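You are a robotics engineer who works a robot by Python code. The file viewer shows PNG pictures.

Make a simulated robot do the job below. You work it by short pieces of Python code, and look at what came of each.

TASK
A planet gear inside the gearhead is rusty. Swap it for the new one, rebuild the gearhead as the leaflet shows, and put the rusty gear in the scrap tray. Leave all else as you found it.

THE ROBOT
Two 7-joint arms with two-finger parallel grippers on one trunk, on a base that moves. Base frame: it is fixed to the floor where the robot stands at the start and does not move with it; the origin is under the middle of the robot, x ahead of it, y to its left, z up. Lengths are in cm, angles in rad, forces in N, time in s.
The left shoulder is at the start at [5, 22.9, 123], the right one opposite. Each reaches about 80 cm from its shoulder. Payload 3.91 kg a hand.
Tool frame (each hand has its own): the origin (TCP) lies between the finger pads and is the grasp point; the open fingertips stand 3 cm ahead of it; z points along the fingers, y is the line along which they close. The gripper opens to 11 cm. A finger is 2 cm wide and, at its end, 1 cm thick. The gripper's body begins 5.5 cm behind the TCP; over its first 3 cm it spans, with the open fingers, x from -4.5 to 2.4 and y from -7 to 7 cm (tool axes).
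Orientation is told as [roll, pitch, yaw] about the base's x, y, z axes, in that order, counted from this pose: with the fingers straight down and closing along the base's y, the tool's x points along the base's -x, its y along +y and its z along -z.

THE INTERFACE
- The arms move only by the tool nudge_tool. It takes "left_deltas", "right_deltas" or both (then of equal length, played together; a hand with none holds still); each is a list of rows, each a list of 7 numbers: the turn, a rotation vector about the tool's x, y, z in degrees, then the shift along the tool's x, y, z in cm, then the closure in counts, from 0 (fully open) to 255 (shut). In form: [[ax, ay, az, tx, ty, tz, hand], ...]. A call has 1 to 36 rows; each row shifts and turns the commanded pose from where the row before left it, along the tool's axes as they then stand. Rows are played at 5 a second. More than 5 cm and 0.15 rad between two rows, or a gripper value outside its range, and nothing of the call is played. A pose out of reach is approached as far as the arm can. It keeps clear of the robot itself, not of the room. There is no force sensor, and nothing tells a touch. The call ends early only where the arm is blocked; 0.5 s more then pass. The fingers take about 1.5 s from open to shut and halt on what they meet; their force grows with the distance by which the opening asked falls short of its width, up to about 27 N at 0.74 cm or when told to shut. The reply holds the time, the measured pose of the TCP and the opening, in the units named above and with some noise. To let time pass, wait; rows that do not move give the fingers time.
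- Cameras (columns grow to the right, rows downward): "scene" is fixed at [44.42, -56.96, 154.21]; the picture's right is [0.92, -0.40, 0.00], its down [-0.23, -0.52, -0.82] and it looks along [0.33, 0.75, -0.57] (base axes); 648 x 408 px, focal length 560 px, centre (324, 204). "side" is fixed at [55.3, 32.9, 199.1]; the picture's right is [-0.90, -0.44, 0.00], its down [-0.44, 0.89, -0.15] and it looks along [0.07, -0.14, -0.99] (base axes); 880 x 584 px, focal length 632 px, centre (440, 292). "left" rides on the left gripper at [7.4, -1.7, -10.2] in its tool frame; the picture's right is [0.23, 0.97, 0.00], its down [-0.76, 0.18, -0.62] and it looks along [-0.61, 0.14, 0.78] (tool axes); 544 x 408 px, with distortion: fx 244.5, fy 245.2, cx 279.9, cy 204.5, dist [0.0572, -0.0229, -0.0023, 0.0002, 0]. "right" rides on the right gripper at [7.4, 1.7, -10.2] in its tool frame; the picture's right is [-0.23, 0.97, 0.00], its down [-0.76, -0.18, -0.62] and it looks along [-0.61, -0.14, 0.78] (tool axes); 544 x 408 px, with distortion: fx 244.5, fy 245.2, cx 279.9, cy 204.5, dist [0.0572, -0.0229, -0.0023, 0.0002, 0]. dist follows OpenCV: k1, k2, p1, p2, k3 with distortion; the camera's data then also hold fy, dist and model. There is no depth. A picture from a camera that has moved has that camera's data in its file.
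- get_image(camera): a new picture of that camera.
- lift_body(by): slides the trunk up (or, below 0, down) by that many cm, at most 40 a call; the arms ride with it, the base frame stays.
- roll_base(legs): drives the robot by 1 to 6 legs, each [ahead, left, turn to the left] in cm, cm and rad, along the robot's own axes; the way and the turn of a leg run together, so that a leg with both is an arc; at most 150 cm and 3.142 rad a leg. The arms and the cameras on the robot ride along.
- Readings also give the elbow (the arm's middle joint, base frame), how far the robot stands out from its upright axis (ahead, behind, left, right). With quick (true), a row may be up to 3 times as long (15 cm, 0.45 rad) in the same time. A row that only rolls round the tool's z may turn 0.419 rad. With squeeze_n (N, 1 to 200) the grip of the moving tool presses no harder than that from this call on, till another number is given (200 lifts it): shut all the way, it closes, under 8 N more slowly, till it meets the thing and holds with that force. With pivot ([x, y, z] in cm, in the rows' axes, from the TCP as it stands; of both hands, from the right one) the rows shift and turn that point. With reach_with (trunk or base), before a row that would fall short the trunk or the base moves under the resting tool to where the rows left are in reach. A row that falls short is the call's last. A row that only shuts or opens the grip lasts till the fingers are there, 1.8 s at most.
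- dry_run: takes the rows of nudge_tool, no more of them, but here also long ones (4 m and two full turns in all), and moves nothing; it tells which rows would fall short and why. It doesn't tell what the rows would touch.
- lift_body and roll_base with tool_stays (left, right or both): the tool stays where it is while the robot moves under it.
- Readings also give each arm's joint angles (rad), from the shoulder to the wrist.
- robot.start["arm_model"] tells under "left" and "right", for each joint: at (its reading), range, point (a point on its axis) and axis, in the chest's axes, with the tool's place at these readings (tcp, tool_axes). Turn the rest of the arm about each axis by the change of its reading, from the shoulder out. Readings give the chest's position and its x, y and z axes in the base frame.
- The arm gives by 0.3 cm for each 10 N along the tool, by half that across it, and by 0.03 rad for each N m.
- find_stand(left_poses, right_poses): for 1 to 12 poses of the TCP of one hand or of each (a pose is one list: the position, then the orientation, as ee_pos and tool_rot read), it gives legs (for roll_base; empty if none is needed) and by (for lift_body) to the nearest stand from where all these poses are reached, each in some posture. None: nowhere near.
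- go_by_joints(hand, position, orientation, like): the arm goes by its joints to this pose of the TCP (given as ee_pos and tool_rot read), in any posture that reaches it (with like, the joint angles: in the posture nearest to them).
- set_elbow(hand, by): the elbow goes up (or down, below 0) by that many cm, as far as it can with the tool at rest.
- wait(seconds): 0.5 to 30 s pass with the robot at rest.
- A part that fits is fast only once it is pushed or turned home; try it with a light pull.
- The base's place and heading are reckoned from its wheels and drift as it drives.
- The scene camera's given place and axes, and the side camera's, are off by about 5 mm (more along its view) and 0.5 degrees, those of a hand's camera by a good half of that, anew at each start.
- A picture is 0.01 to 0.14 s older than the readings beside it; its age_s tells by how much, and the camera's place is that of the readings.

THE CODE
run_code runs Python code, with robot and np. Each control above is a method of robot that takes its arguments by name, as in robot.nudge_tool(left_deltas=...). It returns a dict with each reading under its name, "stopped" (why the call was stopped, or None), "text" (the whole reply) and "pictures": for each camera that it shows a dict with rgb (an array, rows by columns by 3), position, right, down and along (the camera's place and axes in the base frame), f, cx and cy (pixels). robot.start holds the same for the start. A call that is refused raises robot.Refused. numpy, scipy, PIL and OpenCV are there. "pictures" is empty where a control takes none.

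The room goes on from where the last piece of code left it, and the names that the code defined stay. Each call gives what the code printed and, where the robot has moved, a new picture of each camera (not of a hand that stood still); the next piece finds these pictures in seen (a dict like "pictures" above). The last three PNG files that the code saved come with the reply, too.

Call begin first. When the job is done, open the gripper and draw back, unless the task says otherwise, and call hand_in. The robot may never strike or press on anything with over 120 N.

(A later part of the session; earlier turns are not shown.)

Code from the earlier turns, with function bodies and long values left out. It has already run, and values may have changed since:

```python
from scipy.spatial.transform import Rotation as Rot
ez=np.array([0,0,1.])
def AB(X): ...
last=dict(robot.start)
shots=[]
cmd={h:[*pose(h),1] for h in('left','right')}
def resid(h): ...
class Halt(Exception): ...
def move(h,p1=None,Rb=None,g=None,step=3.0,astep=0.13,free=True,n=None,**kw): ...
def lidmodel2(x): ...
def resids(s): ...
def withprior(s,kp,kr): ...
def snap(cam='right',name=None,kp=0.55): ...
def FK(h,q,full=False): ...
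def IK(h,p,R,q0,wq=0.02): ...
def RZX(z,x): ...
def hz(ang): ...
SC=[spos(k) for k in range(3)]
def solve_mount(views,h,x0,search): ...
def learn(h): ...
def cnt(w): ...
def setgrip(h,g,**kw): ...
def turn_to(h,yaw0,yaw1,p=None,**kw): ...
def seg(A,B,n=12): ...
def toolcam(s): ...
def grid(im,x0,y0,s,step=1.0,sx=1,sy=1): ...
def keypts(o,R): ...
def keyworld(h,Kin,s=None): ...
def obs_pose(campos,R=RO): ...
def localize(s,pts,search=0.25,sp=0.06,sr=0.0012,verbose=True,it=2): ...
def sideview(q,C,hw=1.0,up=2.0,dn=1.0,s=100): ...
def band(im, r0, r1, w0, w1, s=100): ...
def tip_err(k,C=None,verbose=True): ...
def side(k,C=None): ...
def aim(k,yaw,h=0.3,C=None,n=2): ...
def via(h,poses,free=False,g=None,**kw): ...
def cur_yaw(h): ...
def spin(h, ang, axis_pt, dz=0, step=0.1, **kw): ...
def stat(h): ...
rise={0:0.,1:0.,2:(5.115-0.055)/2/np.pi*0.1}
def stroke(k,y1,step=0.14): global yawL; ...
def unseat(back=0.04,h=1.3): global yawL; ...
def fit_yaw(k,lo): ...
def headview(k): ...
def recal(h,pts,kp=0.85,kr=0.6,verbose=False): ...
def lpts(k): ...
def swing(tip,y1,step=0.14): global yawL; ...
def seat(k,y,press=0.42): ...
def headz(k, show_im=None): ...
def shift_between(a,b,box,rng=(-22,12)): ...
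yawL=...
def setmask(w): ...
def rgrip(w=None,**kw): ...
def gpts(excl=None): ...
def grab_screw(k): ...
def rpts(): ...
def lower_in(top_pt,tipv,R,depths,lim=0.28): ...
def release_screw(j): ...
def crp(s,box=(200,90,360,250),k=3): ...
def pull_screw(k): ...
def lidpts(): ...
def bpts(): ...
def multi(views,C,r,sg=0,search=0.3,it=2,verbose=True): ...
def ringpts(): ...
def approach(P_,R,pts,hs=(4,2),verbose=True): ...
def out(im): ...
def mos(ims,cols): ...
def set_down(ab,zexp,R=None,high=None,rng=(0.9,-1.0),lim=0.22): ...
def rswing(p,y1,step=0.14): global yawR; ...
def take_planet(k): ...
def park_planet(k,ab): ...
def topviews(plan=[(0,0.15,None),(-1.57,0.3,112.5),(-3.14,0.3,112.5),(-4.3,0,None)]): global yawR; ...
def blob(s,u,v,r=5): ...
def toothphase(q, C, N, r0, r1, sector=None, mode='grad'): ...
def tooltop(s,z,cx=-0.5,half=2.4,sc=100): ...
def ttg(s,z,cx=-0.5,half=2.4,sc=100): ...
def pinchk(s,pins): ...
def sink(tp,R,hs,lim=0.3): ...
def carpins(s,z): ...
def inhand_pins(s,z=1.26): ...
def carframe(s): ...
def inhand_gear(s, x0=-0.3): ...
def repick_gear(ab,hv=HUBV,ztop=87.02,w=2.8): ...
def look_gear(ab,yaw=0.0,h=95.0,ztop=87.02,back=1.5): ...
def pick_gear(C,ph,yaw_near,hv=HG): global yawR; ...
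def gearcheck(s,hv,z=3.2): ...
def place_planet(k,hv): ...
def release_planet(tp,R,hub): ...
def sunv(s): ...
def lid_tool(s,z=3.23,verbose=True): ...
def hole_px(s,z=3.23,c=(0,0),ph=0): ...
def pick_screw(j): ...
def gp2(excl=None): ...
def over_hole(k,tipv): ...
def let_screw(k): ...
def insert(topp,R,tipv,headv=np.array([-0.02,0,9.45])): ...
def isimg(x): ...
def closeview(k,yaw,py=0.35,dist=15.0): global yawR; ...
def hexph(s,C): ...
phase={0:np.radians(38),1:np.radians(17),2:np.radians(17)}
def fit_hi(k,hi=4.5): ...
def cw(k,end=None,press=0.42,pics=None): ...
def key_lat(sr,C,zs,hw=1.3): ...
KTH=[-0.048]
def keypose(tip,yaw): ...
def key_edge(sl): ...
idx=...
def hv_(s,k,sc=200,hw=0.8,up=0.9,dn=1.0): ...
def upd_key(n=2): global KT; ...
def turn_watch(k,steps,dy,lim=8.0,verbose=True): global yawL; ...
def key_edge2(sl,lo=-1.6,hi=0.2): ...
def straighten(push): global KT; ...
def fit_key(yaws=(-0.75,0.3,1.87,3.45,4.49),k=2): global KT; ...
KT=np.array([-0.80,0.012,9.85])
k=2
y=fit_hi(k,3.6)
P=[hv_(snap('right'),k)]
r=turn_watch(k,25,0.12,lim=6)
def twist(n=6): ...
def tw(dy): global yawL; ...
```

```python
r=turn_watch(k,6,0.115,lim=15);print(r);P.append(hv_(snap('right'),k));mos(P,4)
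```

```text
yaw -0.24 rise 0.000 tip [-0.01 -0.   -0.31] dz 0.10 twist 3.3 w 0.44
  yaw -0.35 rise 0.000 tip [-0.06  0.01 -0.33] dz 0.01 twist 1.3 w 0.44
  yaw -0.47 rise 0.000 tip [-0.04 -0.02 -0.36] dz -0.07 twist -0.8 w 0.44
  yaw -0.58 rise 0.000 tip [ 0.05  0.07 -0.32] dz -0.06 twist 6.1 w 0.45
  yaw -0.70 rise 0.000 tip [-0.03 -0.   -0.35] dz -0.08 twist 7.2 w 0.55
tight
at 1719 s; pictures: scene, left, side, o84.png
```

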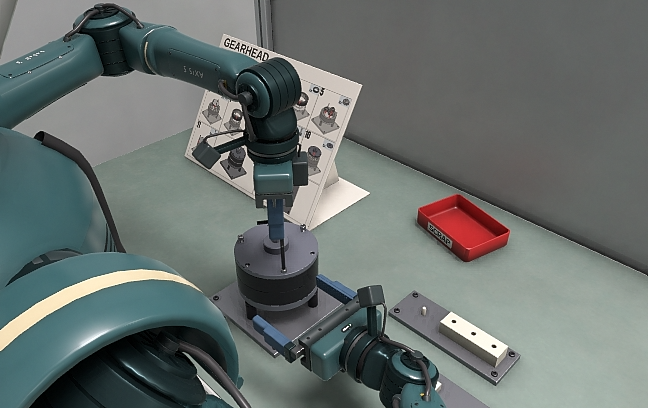

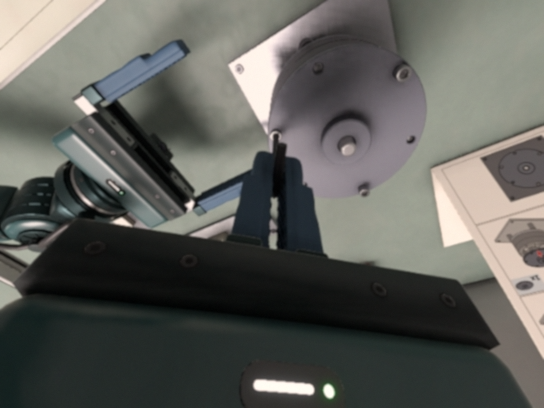

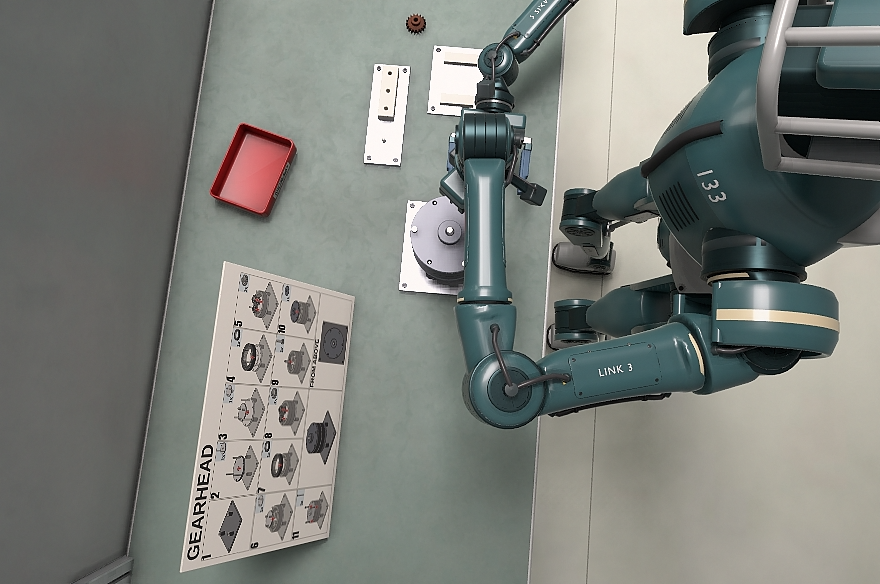

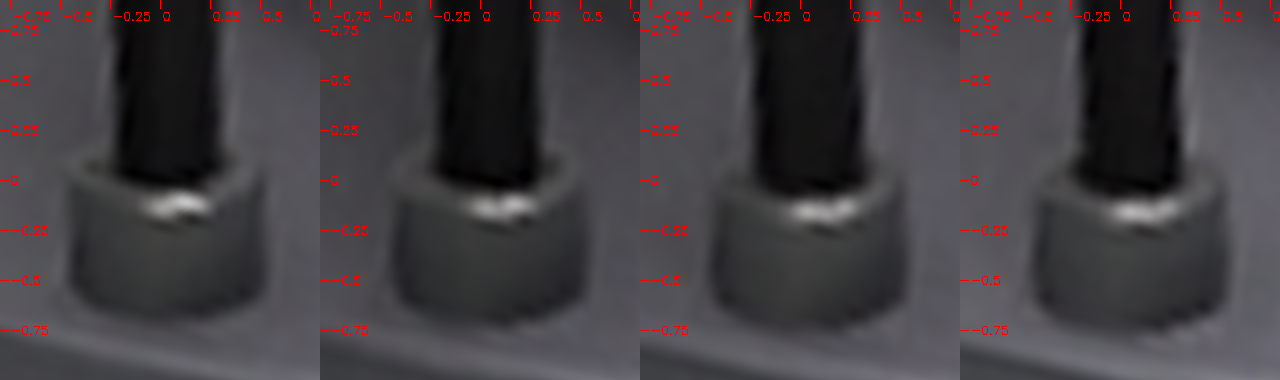

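```python
def ease_out(k):
    global yawL
    for i in range(8):
        w=last['left_gripper_width']
        spin('left',0.04,KT,free=False);yawL+=0.04;print(f'  back {yawL:.2f} w',last['left_gripper_width'])
        if last['left_gripper_width']<=0.44: break
    spin('left',0.02,KT,free=False);yawL+=0.02;phase[k]=yawL
    move('left',cmd['left'][0]+ez*0.6,free=False,n=3);move('left',cmd['left'][0]+ez*2.2,free=False,n=2);sl=snap('left');print(key_edge2(sl),last['left_gripper_width']);return sl
sl=ease_out(2);rise[2]=0.0
mos([ttg(sl,9.87,-0.62,1.5,126),hv_(snap('right'),2)],2)
```

```text
back -0.66 w 0.51
  back -0.62 w 0.45
  back -0.58 w 0.45
  back -0.54 w 0.45
  back -0.50 w 0.45
  back -0.46 w 0.45
  back -0.42 w 0.44
(np.float64(-0.5), np.float64(0.25)) 0.44
at 1725 s; pictures: scene, left, side, o85.png
```

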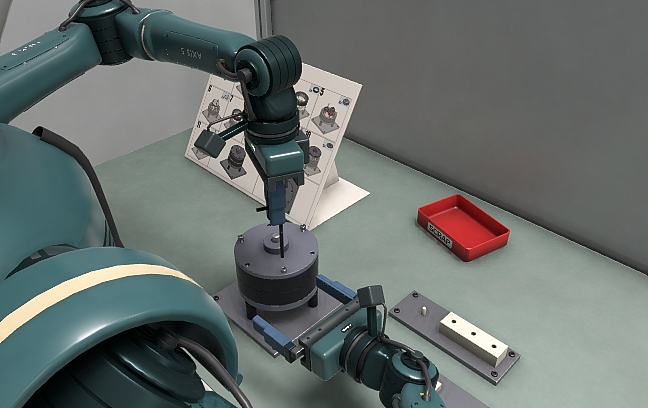

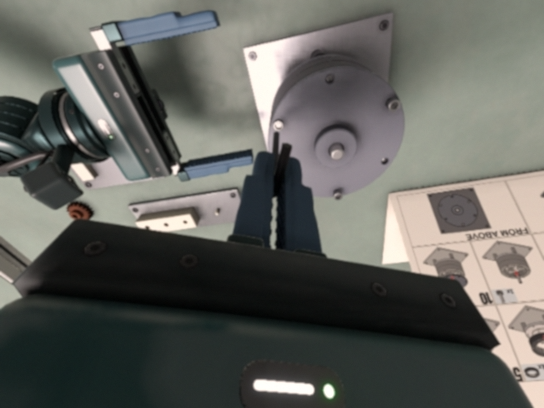

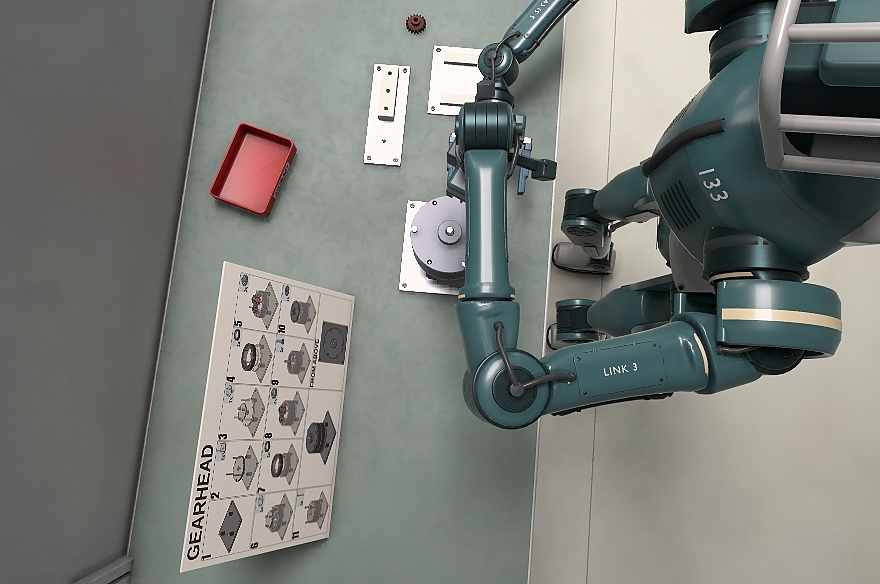

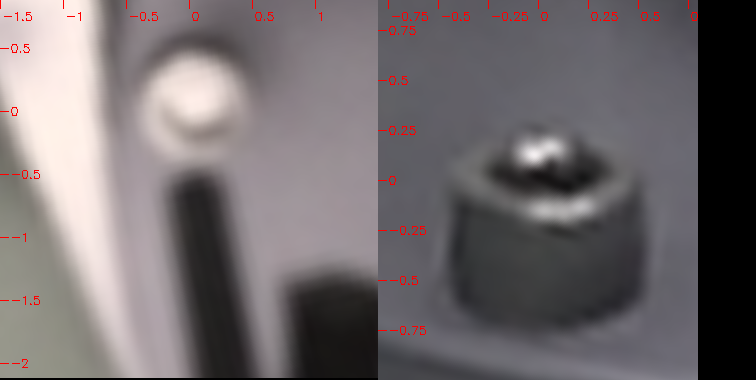

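```python
def upd_key():
    global KT
    c=cmd['left'][0]+cmd['left'][1]@KT
    if c[2]<101.5: move('left',cmd['left'][0]+ez*(101.6-c[2]),free=False)
    e,g=key_edge2(snap('left'),KT[0]+0.18-0.4,KT[0]+0.18+0.4);x=e-0.18;d=x-KT[0];KT=np.array([x,KT[1],KT[2]]);KTH[0]+=d/9.0
    move('left',*keypose(cmd['left'][0]+cmd['left'][1]@KT,yawL),free=False,n=1);print(' key x',round(x,3),'lean',round(KTH[0],3),'contrast',g)
def engage(k,hi=4.5,press=0.33,tries=(0,-9,9,-18,18,-27)):
    global yawL
    y0=fit_hi(k,hi-0.0);C=SC[k]+ez*rise[k]
    for i,dp in enumerate(tries):
        y=y0+np.radians(dp)
        if y>4.52: y-=np.pi/3
        if i: move('left',cmd['left'][0]+ez*0.7,free=False,n=2)
        d=seat(k,y,press);dz=resid('left')[0][2];print('  try',dp,round(y,2),'depth',round(d,2),'dz',round(dz,2))
        if d-dz<-0.2+0.0 and d<-0.2: phase[k]=y;return True
    return False
upd_key()
k=1;swing(np.r_[SC[k][:2],101.6],2.0)
ok=engage(k,tries=(0,-9,9));print(ok);out(hv_(snap('right'),k,up=1.4))
```

```text
key x -0.7 lean -0.004 contrast 0.23
 seat: aim [-0.05 -0.13  1.15] [ 0.01 -0.07  0.86] [-0.04  0.01  0.34] in [-0.009 -0.048 -0.125]
  try 0 4.49 depth -0.13 dz 0.29
 seat: aim [-0.03 -0.09  1.52] [0.02 0.02 0.88] [-0.05  0.01  0.32] in [ 0.024 -0.036 -0.188]
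  try -9 4.33 depth -0.19 dz 0.3
 seat: aim [ 0.   -0.08  1.52] [0.03 0.05 0.87] [0.05 0.05 0.35] [-0.02 -0.04  0.22] in [-0.025 -0.02  -0.073]
  try 9 3.6 depth -0.07 dz 0.4
False
at 1744 s; pictures: scene, left, side, o86.png
```

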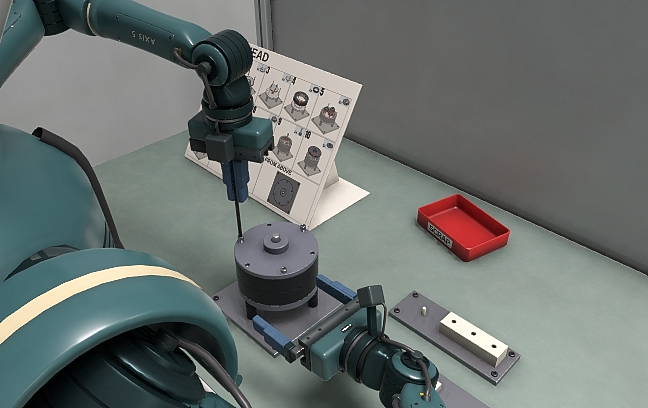

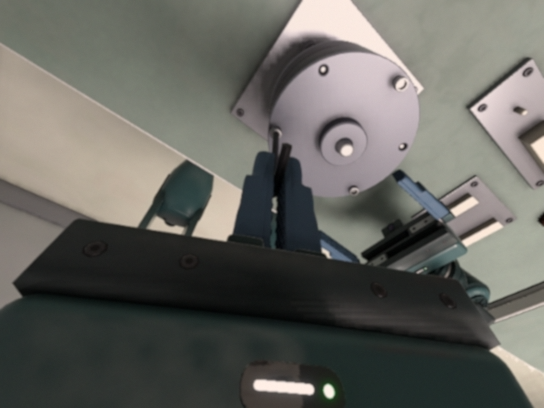

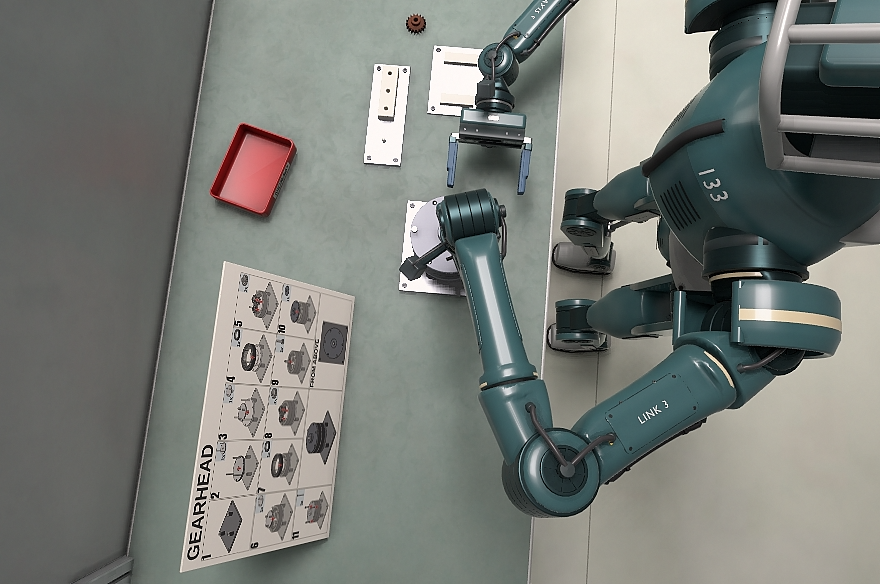

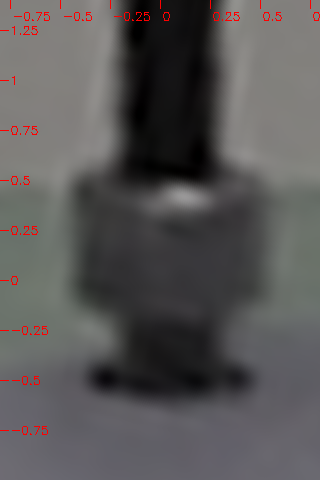

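```python
move('left',cmd['left'][0]+ez*0.7,free=False,n=2)
ok=engage(k,tries=(-19,-30,19));print(ok);out(hv_(snap('right'),k,up=1.4))
```

```text
seat: aim [0.1  0.01 1.4 ] [ 0.02 -0.06  0.91] [-0.09  0.07  0.32] [-0.09  0.04  0.22] [-0.04  0.01  0.37] in [ 0.07  -0.049 -0.111]
  try -19 4.15 depth -0.11 dz 0.33
 seat: aim [-0.   -0.14  1.39] [0.08 0.04 0.91] [-0.06 -0.    0.27] [0.01 0.08 0.2 ] [ 0.   -0.03  0.39] in [ 0.021 -0.029 -0.118]
  try -30 3.96 depth -0.12 dz 0.23
 seat: aim [0.01 0.01 1.46] [-0.03 -0.03  0.86] [-0.02  0.02  0.39] in [-0.01  -0.067 -0.125]
  try 19 3.77 depth -0.12 dz 0.24
False
at 1758 s; pictures: scene, left, side, o87.png
```

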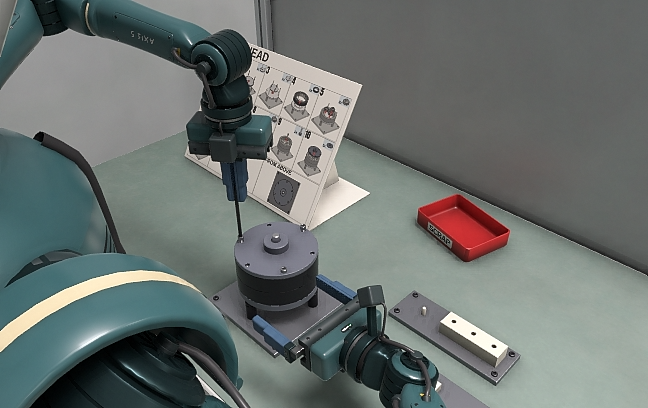

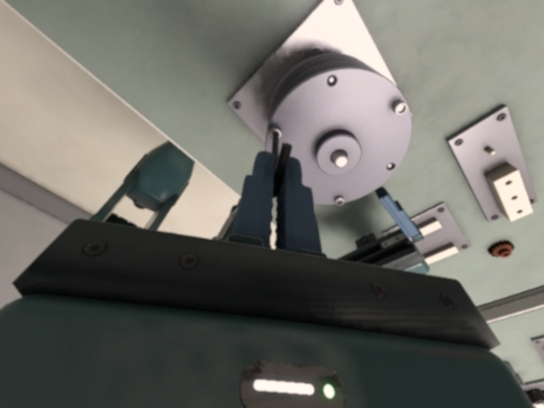

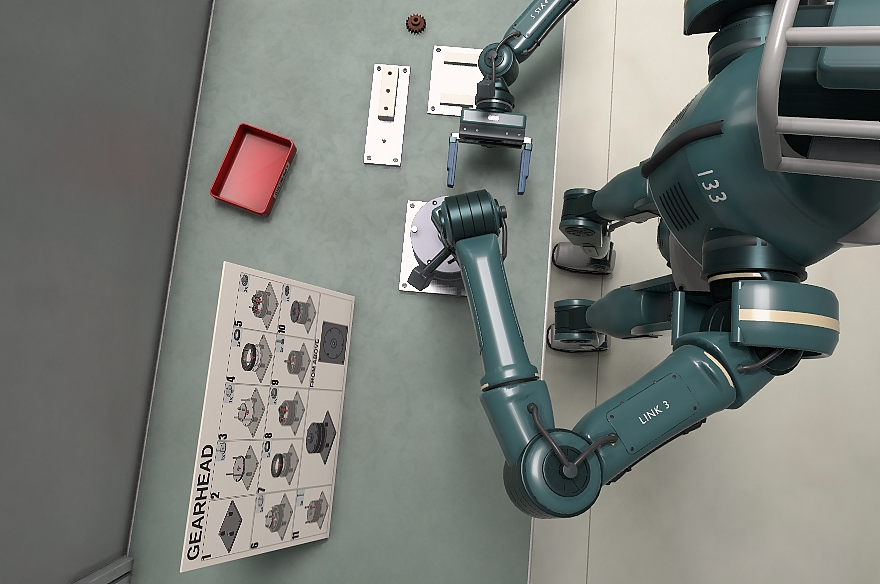

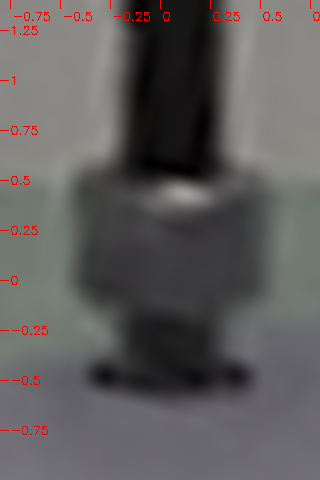

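```python
def cw2(k,press=0.24,pics=None):
    y=fit_hi(k,4.52)
    if y<4.0 and not engaged.get(k): y=4.49
    d0=seat(k,y,press);end=y-0.03-np.pi/3*int((y+0.82)/(np.pi/3)+1e-3)
    mid=(y+end)/2;stroke(k,mid);e1,_=tip_err(k,SC[k]+ez*rise[k],False)
    if np.linalg.norm(e1[:2])>0.2: raise Halt(f'off centre {AB(e1)}')
    stroke(k,end);e,_=tip_err(k,SC[k]+ez*rise[k],False);dz=resid('left')[0][2];print('  stroke',round(y,2),round(end,2),'rise',round(rise[k],3),'tips',np.round(AB(e1),2),np.round(AB(e),2),'w',last['left_gripper_width'])
    if pics is not None: pics.append(hv_(snap('right'),k,sc=130,up=1.0))
    unseat(-0.03,h=1.0);phase[k]=yawL;upd_key()
engaged={}
move('left',cmd['left'][0]+ez*0.7,free=False,n=2);upd_key()
P=[]
for i in range(2): cw2(1,pics=P)
P.append(hv_(snap('right'),k,sc=130,up=1.0));mos(P,3)
```

```text
key x -0.7 lean -0.004 contrast 0.22
 seat: aim [0.11 0.04 1.32] [-0.03 -0.03  0.86] [ 0.04 -0.04  0.32] [-0.08  0.06  0.3 ] [-0.04 -0.04  0.33] in [ 0.01   0.006 -0.169]
yaw 1.853 res [ 0.131 -0.088  0.099] mrad [0.5 8.5 0.5] w 0.44 q7 0.005
yaw -0.780 res [ 0.062 -0.089  0.171] mrad [-0.7  6.4  4.5] w 0.44 q7 -2.616
  stroke 4.49 -0.78 rise 0.396 tips [ 0.03  0.04 -0.14] [ 0.02  0.01 -0.16] w 0.44
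 key x -0.7 lean -0.004 contrast 0.25
 seat: aim [ 0.08 -0.02  1.4 ] [-0.03 -0.04  0.9 ] [ 0.   -0.03  0.33] in [-0.085  0.005 -0.11 ]
yaw 1.853 res [-0.038 -0.054  0.233] mrad [-0.2 -3.2  1.5] w 0.44 q7 -0.002
yaw -0.780 res [ 0.08  -0.043  0.225] mrad [ 3.6  2.2 -6.5] w 0.44 q7 -2.627
  stroke 4.49 -0.78 rise 0.312 tips [ 0.01  0.04 -0.04] [ 0.02  0.03 -0.09] w 0.44
 key x -0.69 lean -0.003 contrast 0.26
at 1796 s; pictures: scene, left, side, o88.png
```

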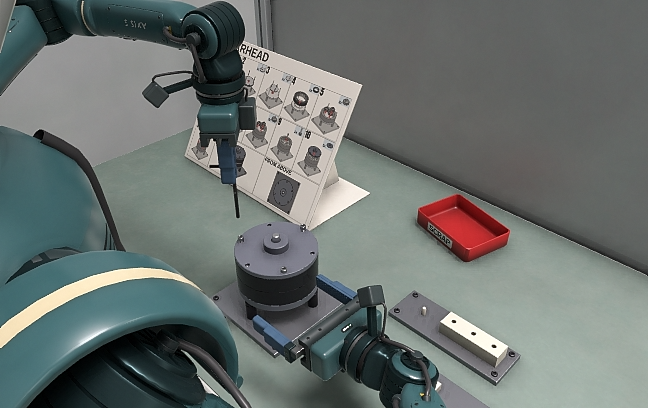

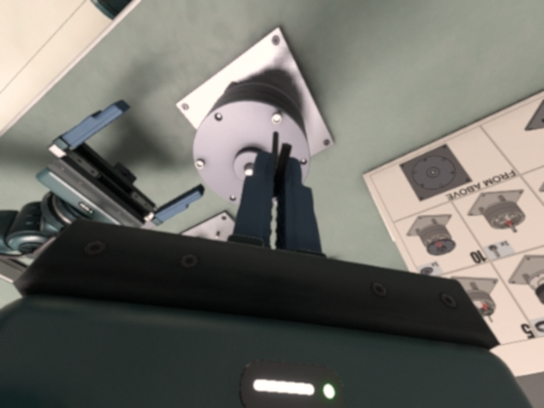

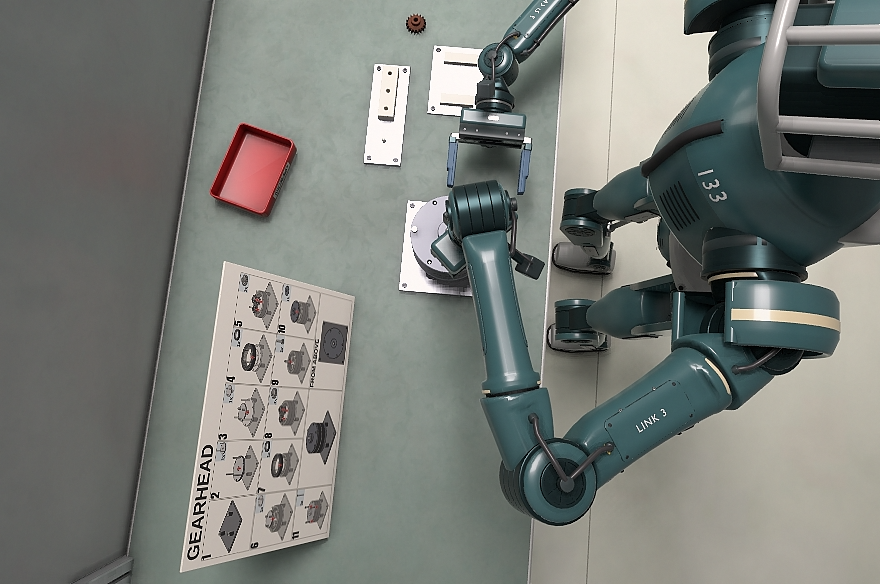

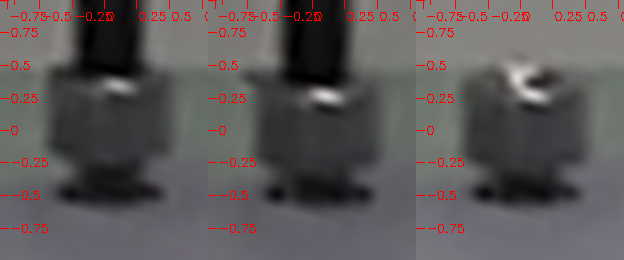

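```python
P=[]
for i in range(3): cw2(1,pics=P)
P.append(hv_(snap('right'),k,sc=130,up=1.0))
oldO=[i for i in idx if i<400 and abs(AB(shots[i]['tp'])[2]-95.6)<0.3];print(oldO)
P.append(hv_(shots[oldO[0]],1,sc=130,up=1.0));P.append(hv_(shots[oldO[0]],0,sc=130,up=1.0));mos(P,6)
```

```text
seat: aim [-0.08  0.14  1.5 ] [-0.08 -0.02  0.93] [0.02 0.01 0.3 ] in [ 0.016 -0.01  -0.241]
yaw 1.853 res [ 0.042 -0.095  0.228] mrad [ 1.3 -1.7 -2.5] w 0.44 q7 -0.021
yaw -0.780 res [ 0.055 -0.109  0.07 ] mrad [0.1 1.6 0.5] w 0.44 q7 -2.628
  stroke 4.49 -0.78 rise 0.229 tips [ 0.05  0.03 -0.11] [ 0.03 -0.05 -0.21] w 0.44
 key x -0.66 lean 0.001 contrast 0.25
 seat: aim [ 0.06 -0.04  1.58] [0.   0.07 0.91] [0.02 0.02 0.34] in [ 0.007  0.002 -0.219]
yaw 1.853 res [ 0.096 -0.006  0.094] mrad [ 0.1  1.1 -1.5] w 0.44 q7 -0.033
yaw -0.780 res [ 0.104 -0.183  0.066] mrad [ 4.6  8.9 -3.5] w 0.44 q7 -2.641
  stroke 4.49 -0.78 rise 0.145 tips [-0.    0.05 -0.17] [-0.01  0.01 -0.19] w 0.44
 key x -0.67 lean -0.001 contrast 0.26
 seat: aim [-0.   -0.04  1.6 ] [ 0.04 -0.01  1.01] [-0.07 -0.08  0.37] [ 0.02 -0.04  0.21] in [ 0.006 -0.036 -0.191]
yaw 1.853 res [ 0.145 -0.102  0.137] mrad [ 0.8 -0.8  7.5] w 0.44 q7 -0.017
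yaw -0.780 res [0.096 0.1   0.029] mrad [-1.1  1.7  0.5] w 0.44 q7 -2.63
  stroke 4.49 -0.78 rise 0.061 tips [ 0.03  0.06 -0.13] [ 0.02  0.01 -0.19] w 0.44
 key x -0.67 lean -0.001 contrast 0.27
[175, 180, 181, 182, 187, 193, 198, 203, 208, 213, 214, 219, 225, 230, 237, 242, 247, 252, 253, 258]
at 1861 s; pictures: scene, side, o89.png
```

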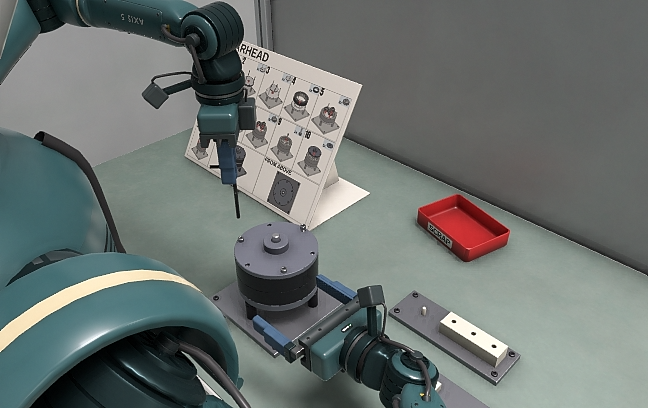

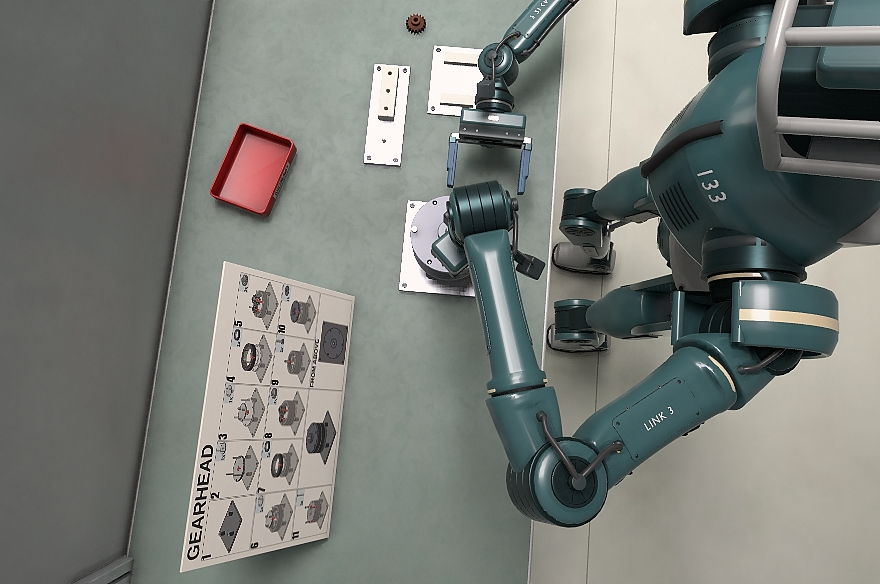

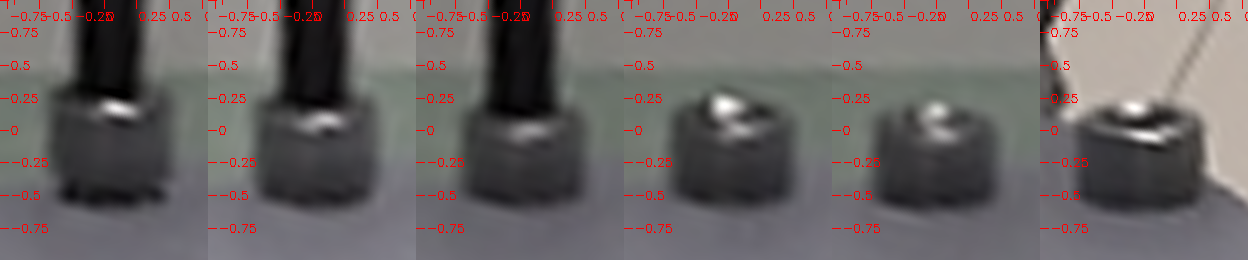

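```python
k=0;swing(np.r_[SC[k][:2],101.8],1.8);P=[]
for i in range(2): cw2(0,pics=P)
P.append(hv_(snap('right'),k,sc=130,up=1.0));mos(P,3)
```

```text
seat: aim [0.   0.11 1.64] [-0.01  0.03  0.88] [-0.04  0.03  0.35] in [-0.042 -0.015 -0.032]
yaw 1.857 res [ 0.108 -0.063  0.262] mrad [ 8.4 -1.7  1. ] w 0.44 q7 -0.204
yaw -0.776 res [ 0.013 -0.15   0.073] mrad [ 3.9 -4.6 -6. ] w 0.44 q7 -2.796
  stroke 4.49 -0.78 rise 0.396 tips [-0.01  0.08 -0.05] [-0.01 -0.   -0.16] w 0.44
 key x -0.67 lean -0.001 contrast 0.23
 seat: aim [-0.02 -0.01  1.38] [0.02 0.02 0.95] [-0.03 -0.08  0.31] [0.07 0.06 0.28] [0.01 0.04 0.31] in [-0.004 -0.023 -0.167]
yaw 1.857 res [ 0.07  -0.048 -0.015] mrad [-0.3  3.   4. ] w 0.44 q7 -0.211
yaw -0.776 res [ 0.047 -0.227  0.167] mrad [ 1.  -1.8 -1. ] w 0.44 q7 -2.796
  stroke 4.49 -0.78 rise 0.312 tips [-0.01  0.02 -0.21] [ 0.01 -0.02 -0.15] w 0.44
 key x -0.6 lean 0.007 contrast 0.22
at 1906 s; pictures: scene, left, side, o90.png
```

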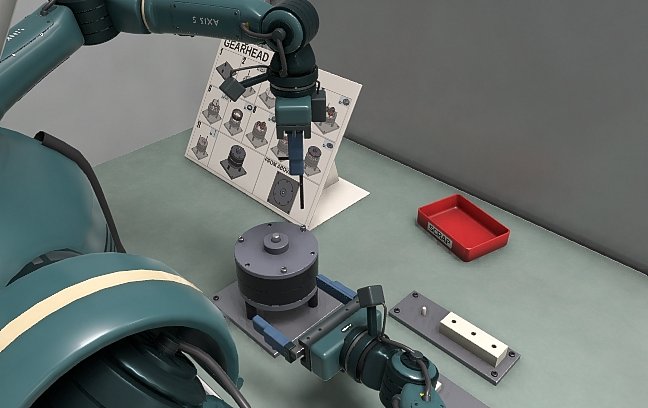

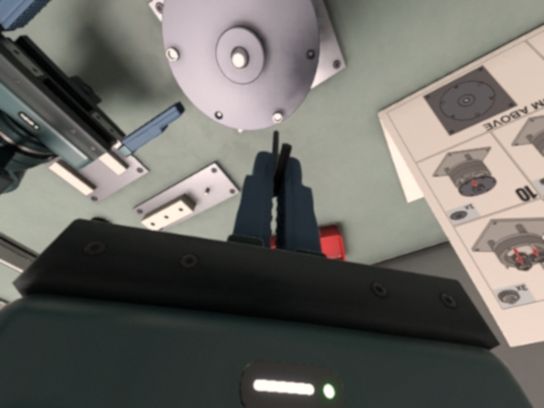

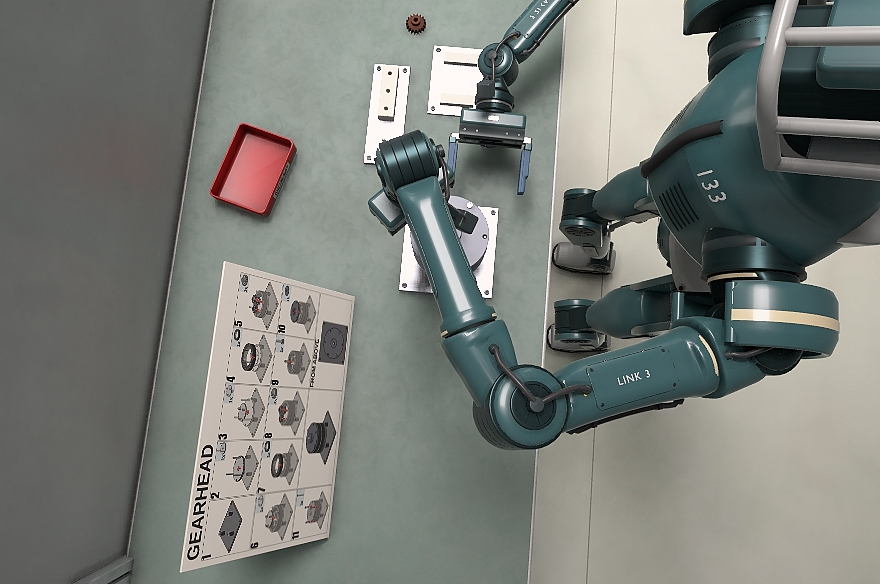

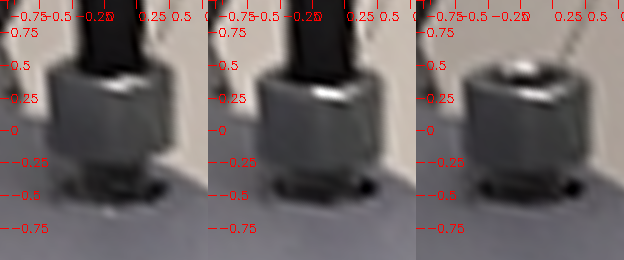

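```python
def upd_key():
    global KT
    c=cmd['left'][0]+cmd['left'][1]@KT;zt=103.0 if AB(c)[0]>67 else 101.6
    if c[2]<zt-0.1: move('left',cmd['left'][0]+ez*(zt-c[2]),free=False)
    e,g=key_edge2(snap('left'),KT[0]+0.18-0.3,KT[0]+0.18+0.3);x=e-0.18;d=x-KT[0];KT=np.array([x,KT[1],KT[2]]);KTH[0]+=d/9.0
    move('left',*keypose(cmd['left'][0]+cmd['left'][1]@KT,yawL),free=False,n=1);print(' key x',round(x,3),'lean',round(KTH[0],3),'contrast',g)
upd_key();P=[]
for i in range(3): cw2(0,pics=P)
P.append(hv_(snap('right'),k,sc=130,up=1.0));P.append(hv_(shots[oldO[0]],0,sc=130,up=1.0));mos(P,5)
```

```text
key x -0.6 lean 0.007 contrast 0.21
 seat: aim [-0.01  0.07  1.43] [-0.1  -0.02  0.79] [0.05 0.02 0.31] [0.08 0.   0.33] [-0.   -0.11  0.33] in [-0.03   0.024 -0.149]
yaw 1.857 res [ 0.11  -0.155  0.024] mrad [4.5 8.6 0.1] w 0.44 q7 -0.204
yaw -0.776 res [ 0.079 -0.082  0.096] mrad [-0.6  2.3 -0. ] w 0.44 q7 -2.796
  stroke 4.49 -0.78 rise 0.229 tips [-0.    0.02 -0.2 ] [-0.02  0.03 -0.19] w 0.44
 key x -0.59 lean 0.008 contrast 0.22
 seat: aim [-0.1  -0.    1.39] [0.02 0.03 0.95] [ 0.03 -0.07  0.38] [-0.02  0.07  0.23] [ 0.01 -0.07  0.28] in [-0.027 -0.003 -0.188]
yaw 1.857 res [ 0.137 -0.057  0.089] mrad [0.6 0.2 1. ] w 0.44 q7 -0.208
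yaw -0.776 res [ 0.213 -0.016  0.101] mrad [0.9 3.8 3. ] w 0.44 q7 -2.794
  stroke 4.49 -0.78 rise 0.145 tips [ 0.02  0.04 -0.18] [ 0.03  0.   -0.13] w 0.44
 key x -0.53 lean 0.015 contrast 0.21
 seat: aim [0.03 0.07 1.62] [0.01 0.06 0.88] [0.03 0.01 0.38] in [-0.043 -0.002 -0.184]
yaw 1.857 res [ 0.069 -0.058 -0.114] mrad [-0.7 -1.2  1. ] w 0.44 q7 -0.194
yaw -0.776 res [ 0.078 -0.181 -0.022] mrad [4.2 4.3 6. ] w 0.44 q7 -2.789
  stroke 4.49 -0.78 rise 0.061 tips [-0.04  0.02 -0.27] [-0.04 -0.   -0.17] w 0.44
 key x -0.51 lean 0.017 contrast 0.22
at 1974 s; pictures: scene, left, side, o91.png
```

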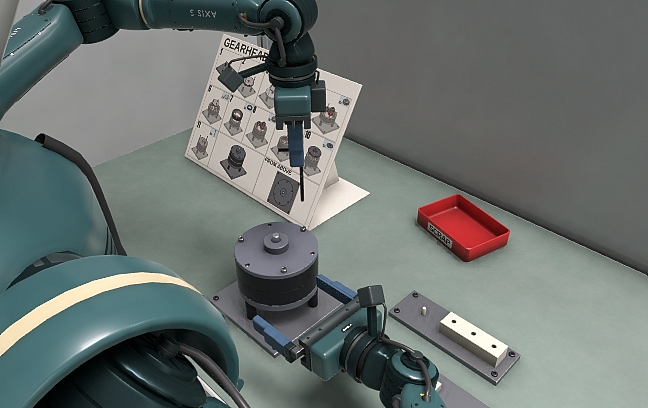

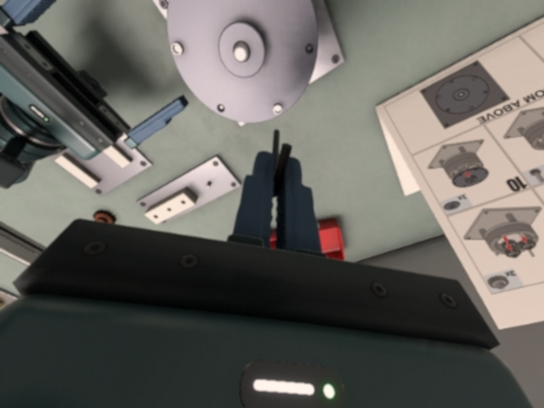

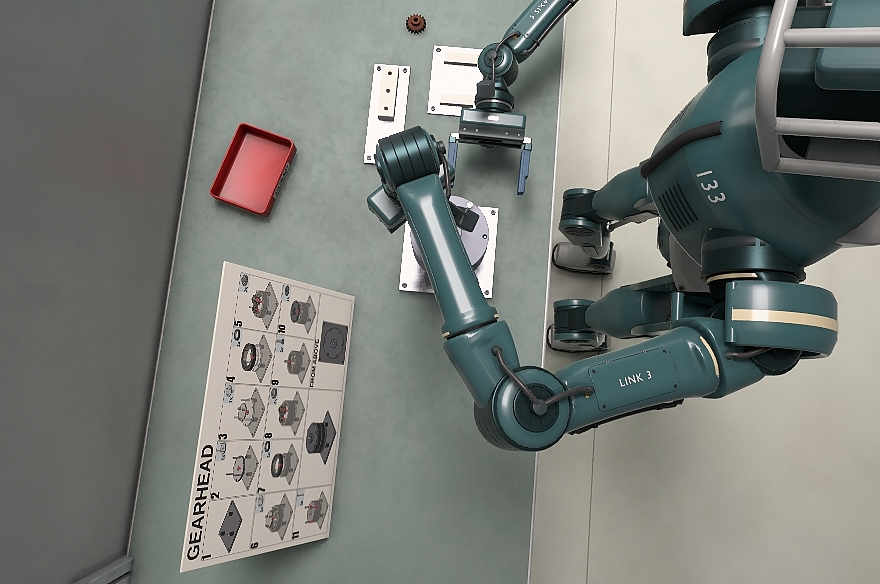

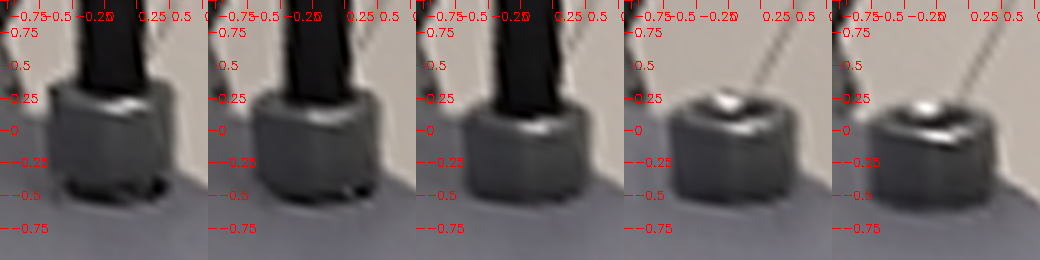

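```python
def snug_turn(k,dy=0.12,wlim=0.485):
    global yawL
    log=[]
    while yawL-dy>-0.86:
        spin('left',-dy,KT,dz=-dy/2/np.pi*0.1*(rise[k]>0),step=0.14,free=False);yawL-=dy;rise[k]=max(0,rise[k]-dy/2/np.pi*0.1);phase[k]=yawL+0.03
        dp,dr=resid('left');w=last['left_gripper_width'];log.append(f'{yawL:.2f}:{dr[2]*1000:.0f}/{w}/{dp[2]:.1f}')
        if w>wlim or dr[2]>0.016: print(' '.join(log));return True
    print(' '.join(log));return False
k=0;d0=seat(k,fit_hi(k,4.52),press=0.33);stat('left')
if d0<-0.2:
    t=snug_turn(k);print(t,yawL);tip_err(k);out(hv_(snap('right'),k))
```

```text
seat: aim [-0.13 -0.01  1.55] [-0.03 -0.03  0.98] [0.04 0.08 0.37] [-0.01  0.04  0.23] in [-0.006 -0.023 -0.244]
yaw -1.793 res [-0.033 -0.155 -0.021] mrad [ 0.4  0.9 -4.8] w 0.44 q7 2.29
4.37:4/0.44/0.1 4.25:0/0.44/0.1 4.13:0/0.44/0.1 4.01:1/0.44/0.1 3.89:2/0.44/0.0 3.77:-1/0.44/0.0 3.65:0/0.44/0.0 3.53:-1/0.44/0.0 3.41:4/0.44/0.1 3.29:4/0.44/0.1 3.17:2/0.44/0.2 3.05:0/0.44/0.2 2.93:3/0.44/0.1 2.81:3/0.44/0.1 2.69:0/0.44/0.1 2.57:-0/0.44/0.1 2.45:4/0.44/0.1 2.33:1/0.44/0.1 2.21:0/0.44/0.1 2.09:2/0.44/-0.0 1.97:-1/0.44/0.0 1.85:2/0.44/0.0 1.73:2/0.44/0.0 1.61:1/0.44/0.1 1.49:3/0.44/0.1 1.37:-2/0.44/0.0 1.25:5/0.44/0.1 1.13:5/0.44/0.1 1.01:3/0.44/0.1 0.89:3/0.44/0.1 0.77:1/0.44/0.1 0.65:2/0.44/0.1 0.53:-1/0.44/0.2 0.41:6/0.44/0.1 0.29:2/0.44/0.1 0.17:4/0.44/0.1 0.05:2/0.44/-0.0 -0.07:6/0.44/0.1 -0.19:3/0.44/0.0 -0.31:-0/0.44/0.0 -0.43:4/0.44/0.0 -0.55:2/0.44/0.1 -0.67:8/0.44/0.1 -0.79:7/0.44/0.1
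False -0.7900000000000028
tip by left cam [ 0.02 -0.   -0.22]
at 2011 s; pictures: scene, left, side, o92.png
```

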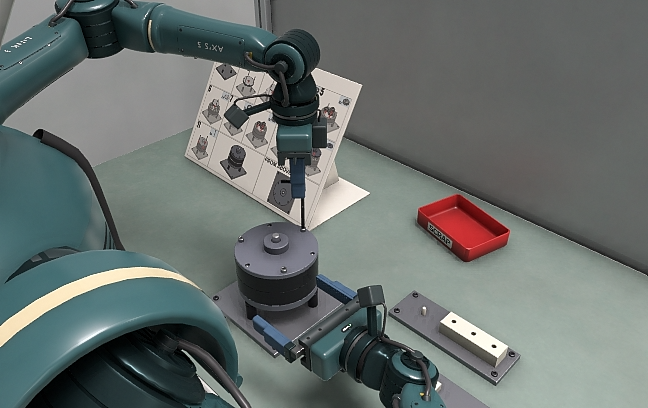

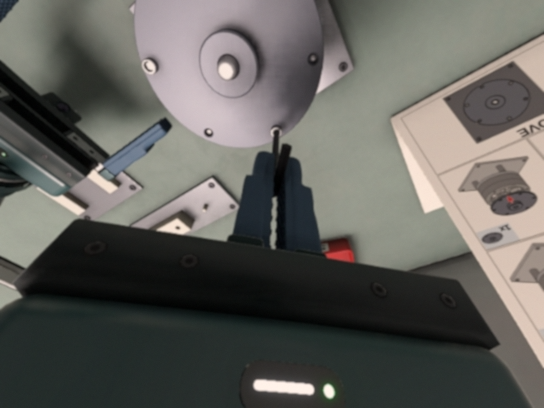

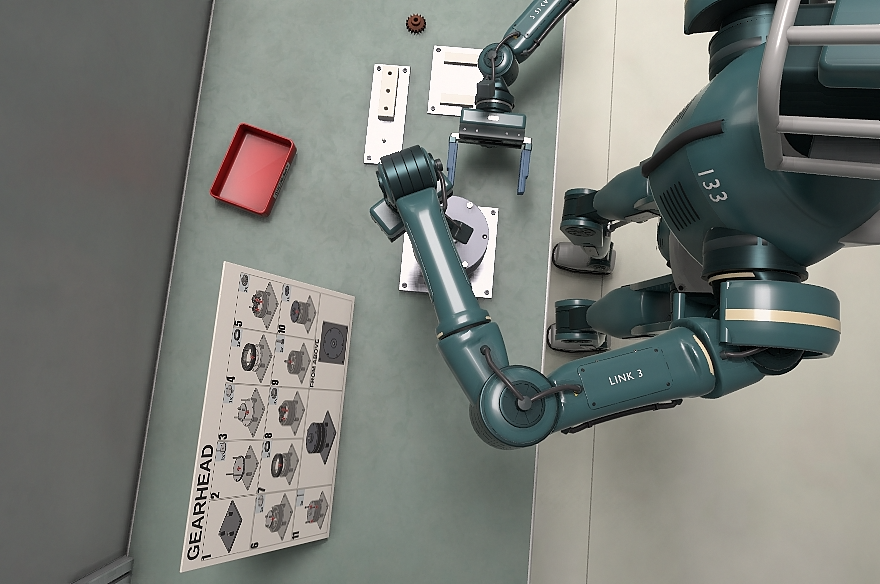

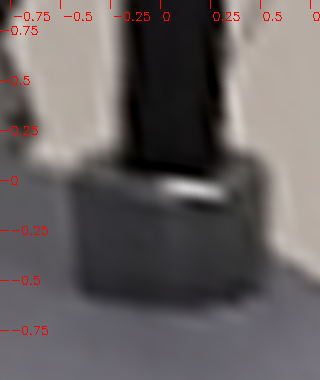

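```python
unseat(-0.04,h=1.0);phase[k]=yawL;upd_key()
d0=seat(k,fit_hi(k,4.52),press=0.36);stat('left')
t=snug_turn(k,0.1);print(t,yawL);tip_err(k);out(hv_(snap('right'),k))
```

```text
key x -0.43 lean 0.026 contrast 0.22
 seat: aim [ 0.18 -0.22  1.58] [0.04 0.03 1.05] [0.04 0.06 0.35] [0.02 0.04 0.23] in [-0.034  0.014 -0.229]
yaw -1.797 res [ 0.11  -0.004  0.175] mrad [-3.9 -4.2  1.3] w 0.44 q7 2.297
4.39:7/0.44/0.0 4.29:3/0.44/0.1 4.19:9/0.44/0.1 4.09:4/0.44/0.1 3.99:3/0.44/0.0 3.89:11/0.44/0.0 3.79:7/0.44/0.1 3.69:7/0.44/-0.0 3.59:6/0.44/0.0 3.49:5/0.44/0.1 3.39:3/0.44/0.1 3.29:8/0.44/0.1 3.19:4/0.44/0.0 3.09:4/0.44/0.0 2.99:6/0.44/0.1 2.89:5/0.44/0.1 2.79:7/0.44/0.1 2.69:11/0.44/0.1 2.59:13/0.44/0.2 2.49:11/0.44/0.1 2.39:11/0.45/0.1 2.29:9/0.45/0.1 2.19:15/0.45/0.1 2.09:9/0.45/0.1 1.99:9/0.45/0.1 1.89:7/0.45/0.1 1.79:7/0.45/0.1 1.69:15/0.45/0.0 1.59:12/0.45/-0.0 1.49:12/0.45/-0.0 1.39:6/0.45/0.1 1.29:9/0.45/0.0 1.19:19/0.54/0.0
True 1.1859877559829841
tip by left cam [-0.102 -0.048 -0.325]
at 2044 s; pictures: scene, left, side, o93.png
```

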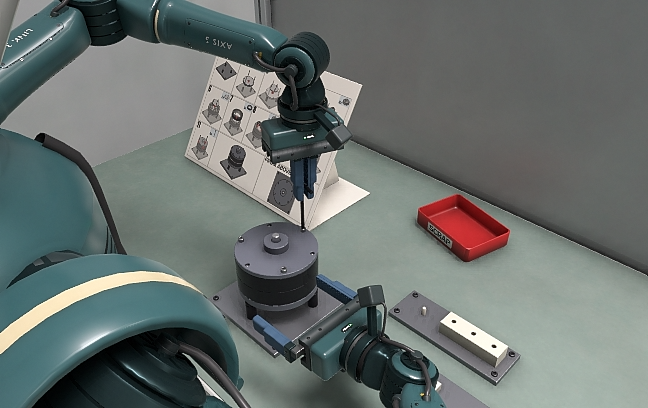

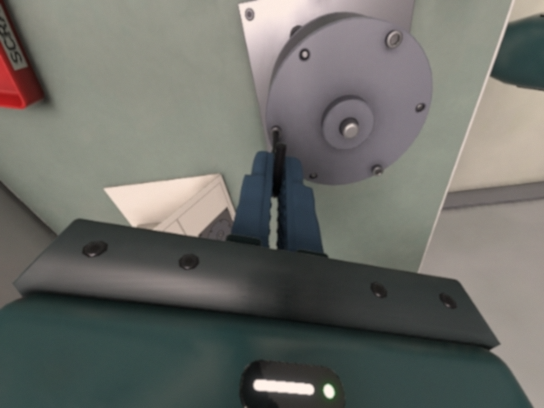

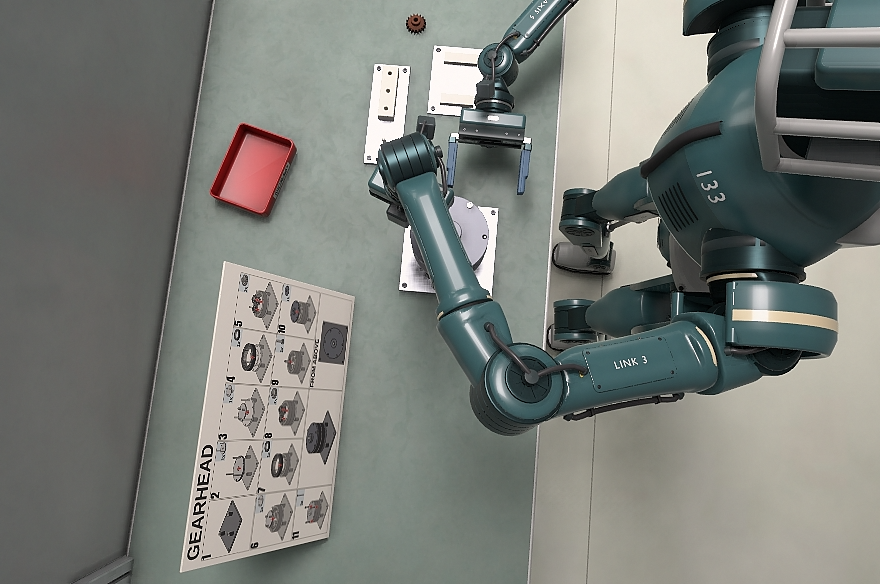

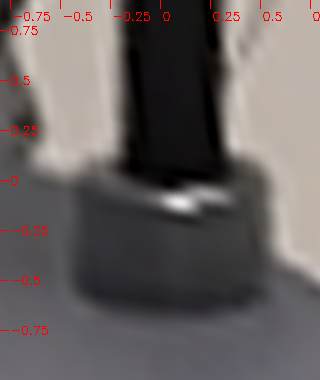

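```python
def ease_out(k,back=0.13):
    global yawL
    spin('left',back,KT,free=False,step=0.05);yawL+=back;phase[k]=yawL;dp,dr=resid('left');print('  eased w',last['left_gripper_width'],round(dr[2]*1000))
    move('left',cmd['left'][0]+ez*0.6,free=False,n=3);move('left',cmd['left'][0]+ez*1.0,free=False,n=2);rise[k]=0.0
ease_out(0)
swing(np.r_[SC[0][:2],103],-0.75);upd_key()
k=1;swing(np.r_[SC[k][:2],101.8],2.0)
d0=seat(k,fit_hi(k,4.52),press=0.35);stat('left')
if d0<-0.2:
    t=snug_turn(k);print(t,yawL);tip_err(k);out(hv_(snap('right'),k))
```

```text
eased w 0.46 -1
 key x -0.52 lean 0.016 contrast 0.22
 seat: aim [-0.07 -0.28  1.27] [-0.03 -0.1   0.94] [-0.02 -0.12  0.38] [-0.   -0.05  0.32] in [ 0.012 -0.024 -0.24 ]
yaw -1.798 res [-0.034  0.078  0.129] mrad [-3.8  0.9  6.7] w 0.45 q7 2.491
4.37:2/0.45/-0.0 4.25:1/0.45/-0.0 4.13:4/0.45/0.2 4.01:6/0.45/0.2 3.89:3/0.45/0.2 3.77:3/0.45/0.1 3.65:4/0.45/0.0 3.53:6/0.45/0.1 3.41:6/0.45/0.1 3.29:4/0.45/0.0 3.17:1/0.45/0.0 3.05:6/0.45/0.1 2.93:5/0.45/0.2 2.81:1/0.45/0.0 2.69:5/0.45/0.0 2.57:6/0.45/0.1 2.45:4/0.45/0.1 2.33:9/0.45/0.1 2.21:7/0.45/0.1 2.09:6/0.45/0.1 1.97:9/0.45/0.1 1.85:7/0.45/0.1 1.73:2/0.45/0.1 1.61:8/0.45/0.1 1.49:8/0.45/0.1 1.37:4/0.45/0.1 1.25:9/0.45/0.2 1.13:9/0.45/0.2 1.01:9/0.45/0.1 0.89:8/0.45/0.1 0.77:7/0.45/0.1 0.65:3/0.45/0.1 0.53:11/0.45/0.1 0.41:3/0.45/0.0 0.29:8/0.45/0.1 0.17:8/0.45/0.0 0.05:9/0.45/0.2 -0.07:4/0.45/0.2 -0.19:6/0.45/0.1 -0.31:6/0.45/0.2 -0.43:5/0.45/0.2 -0.55:7/0.45/0.1 -0.67:9/0.45/0.2 -0.79:3/0.45/0.2
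False -0.7945038223745763
tip by left cam [ 0.062  0.026 -0.255]
at 2088 s; pictures: scene, left, side, o94.png
```

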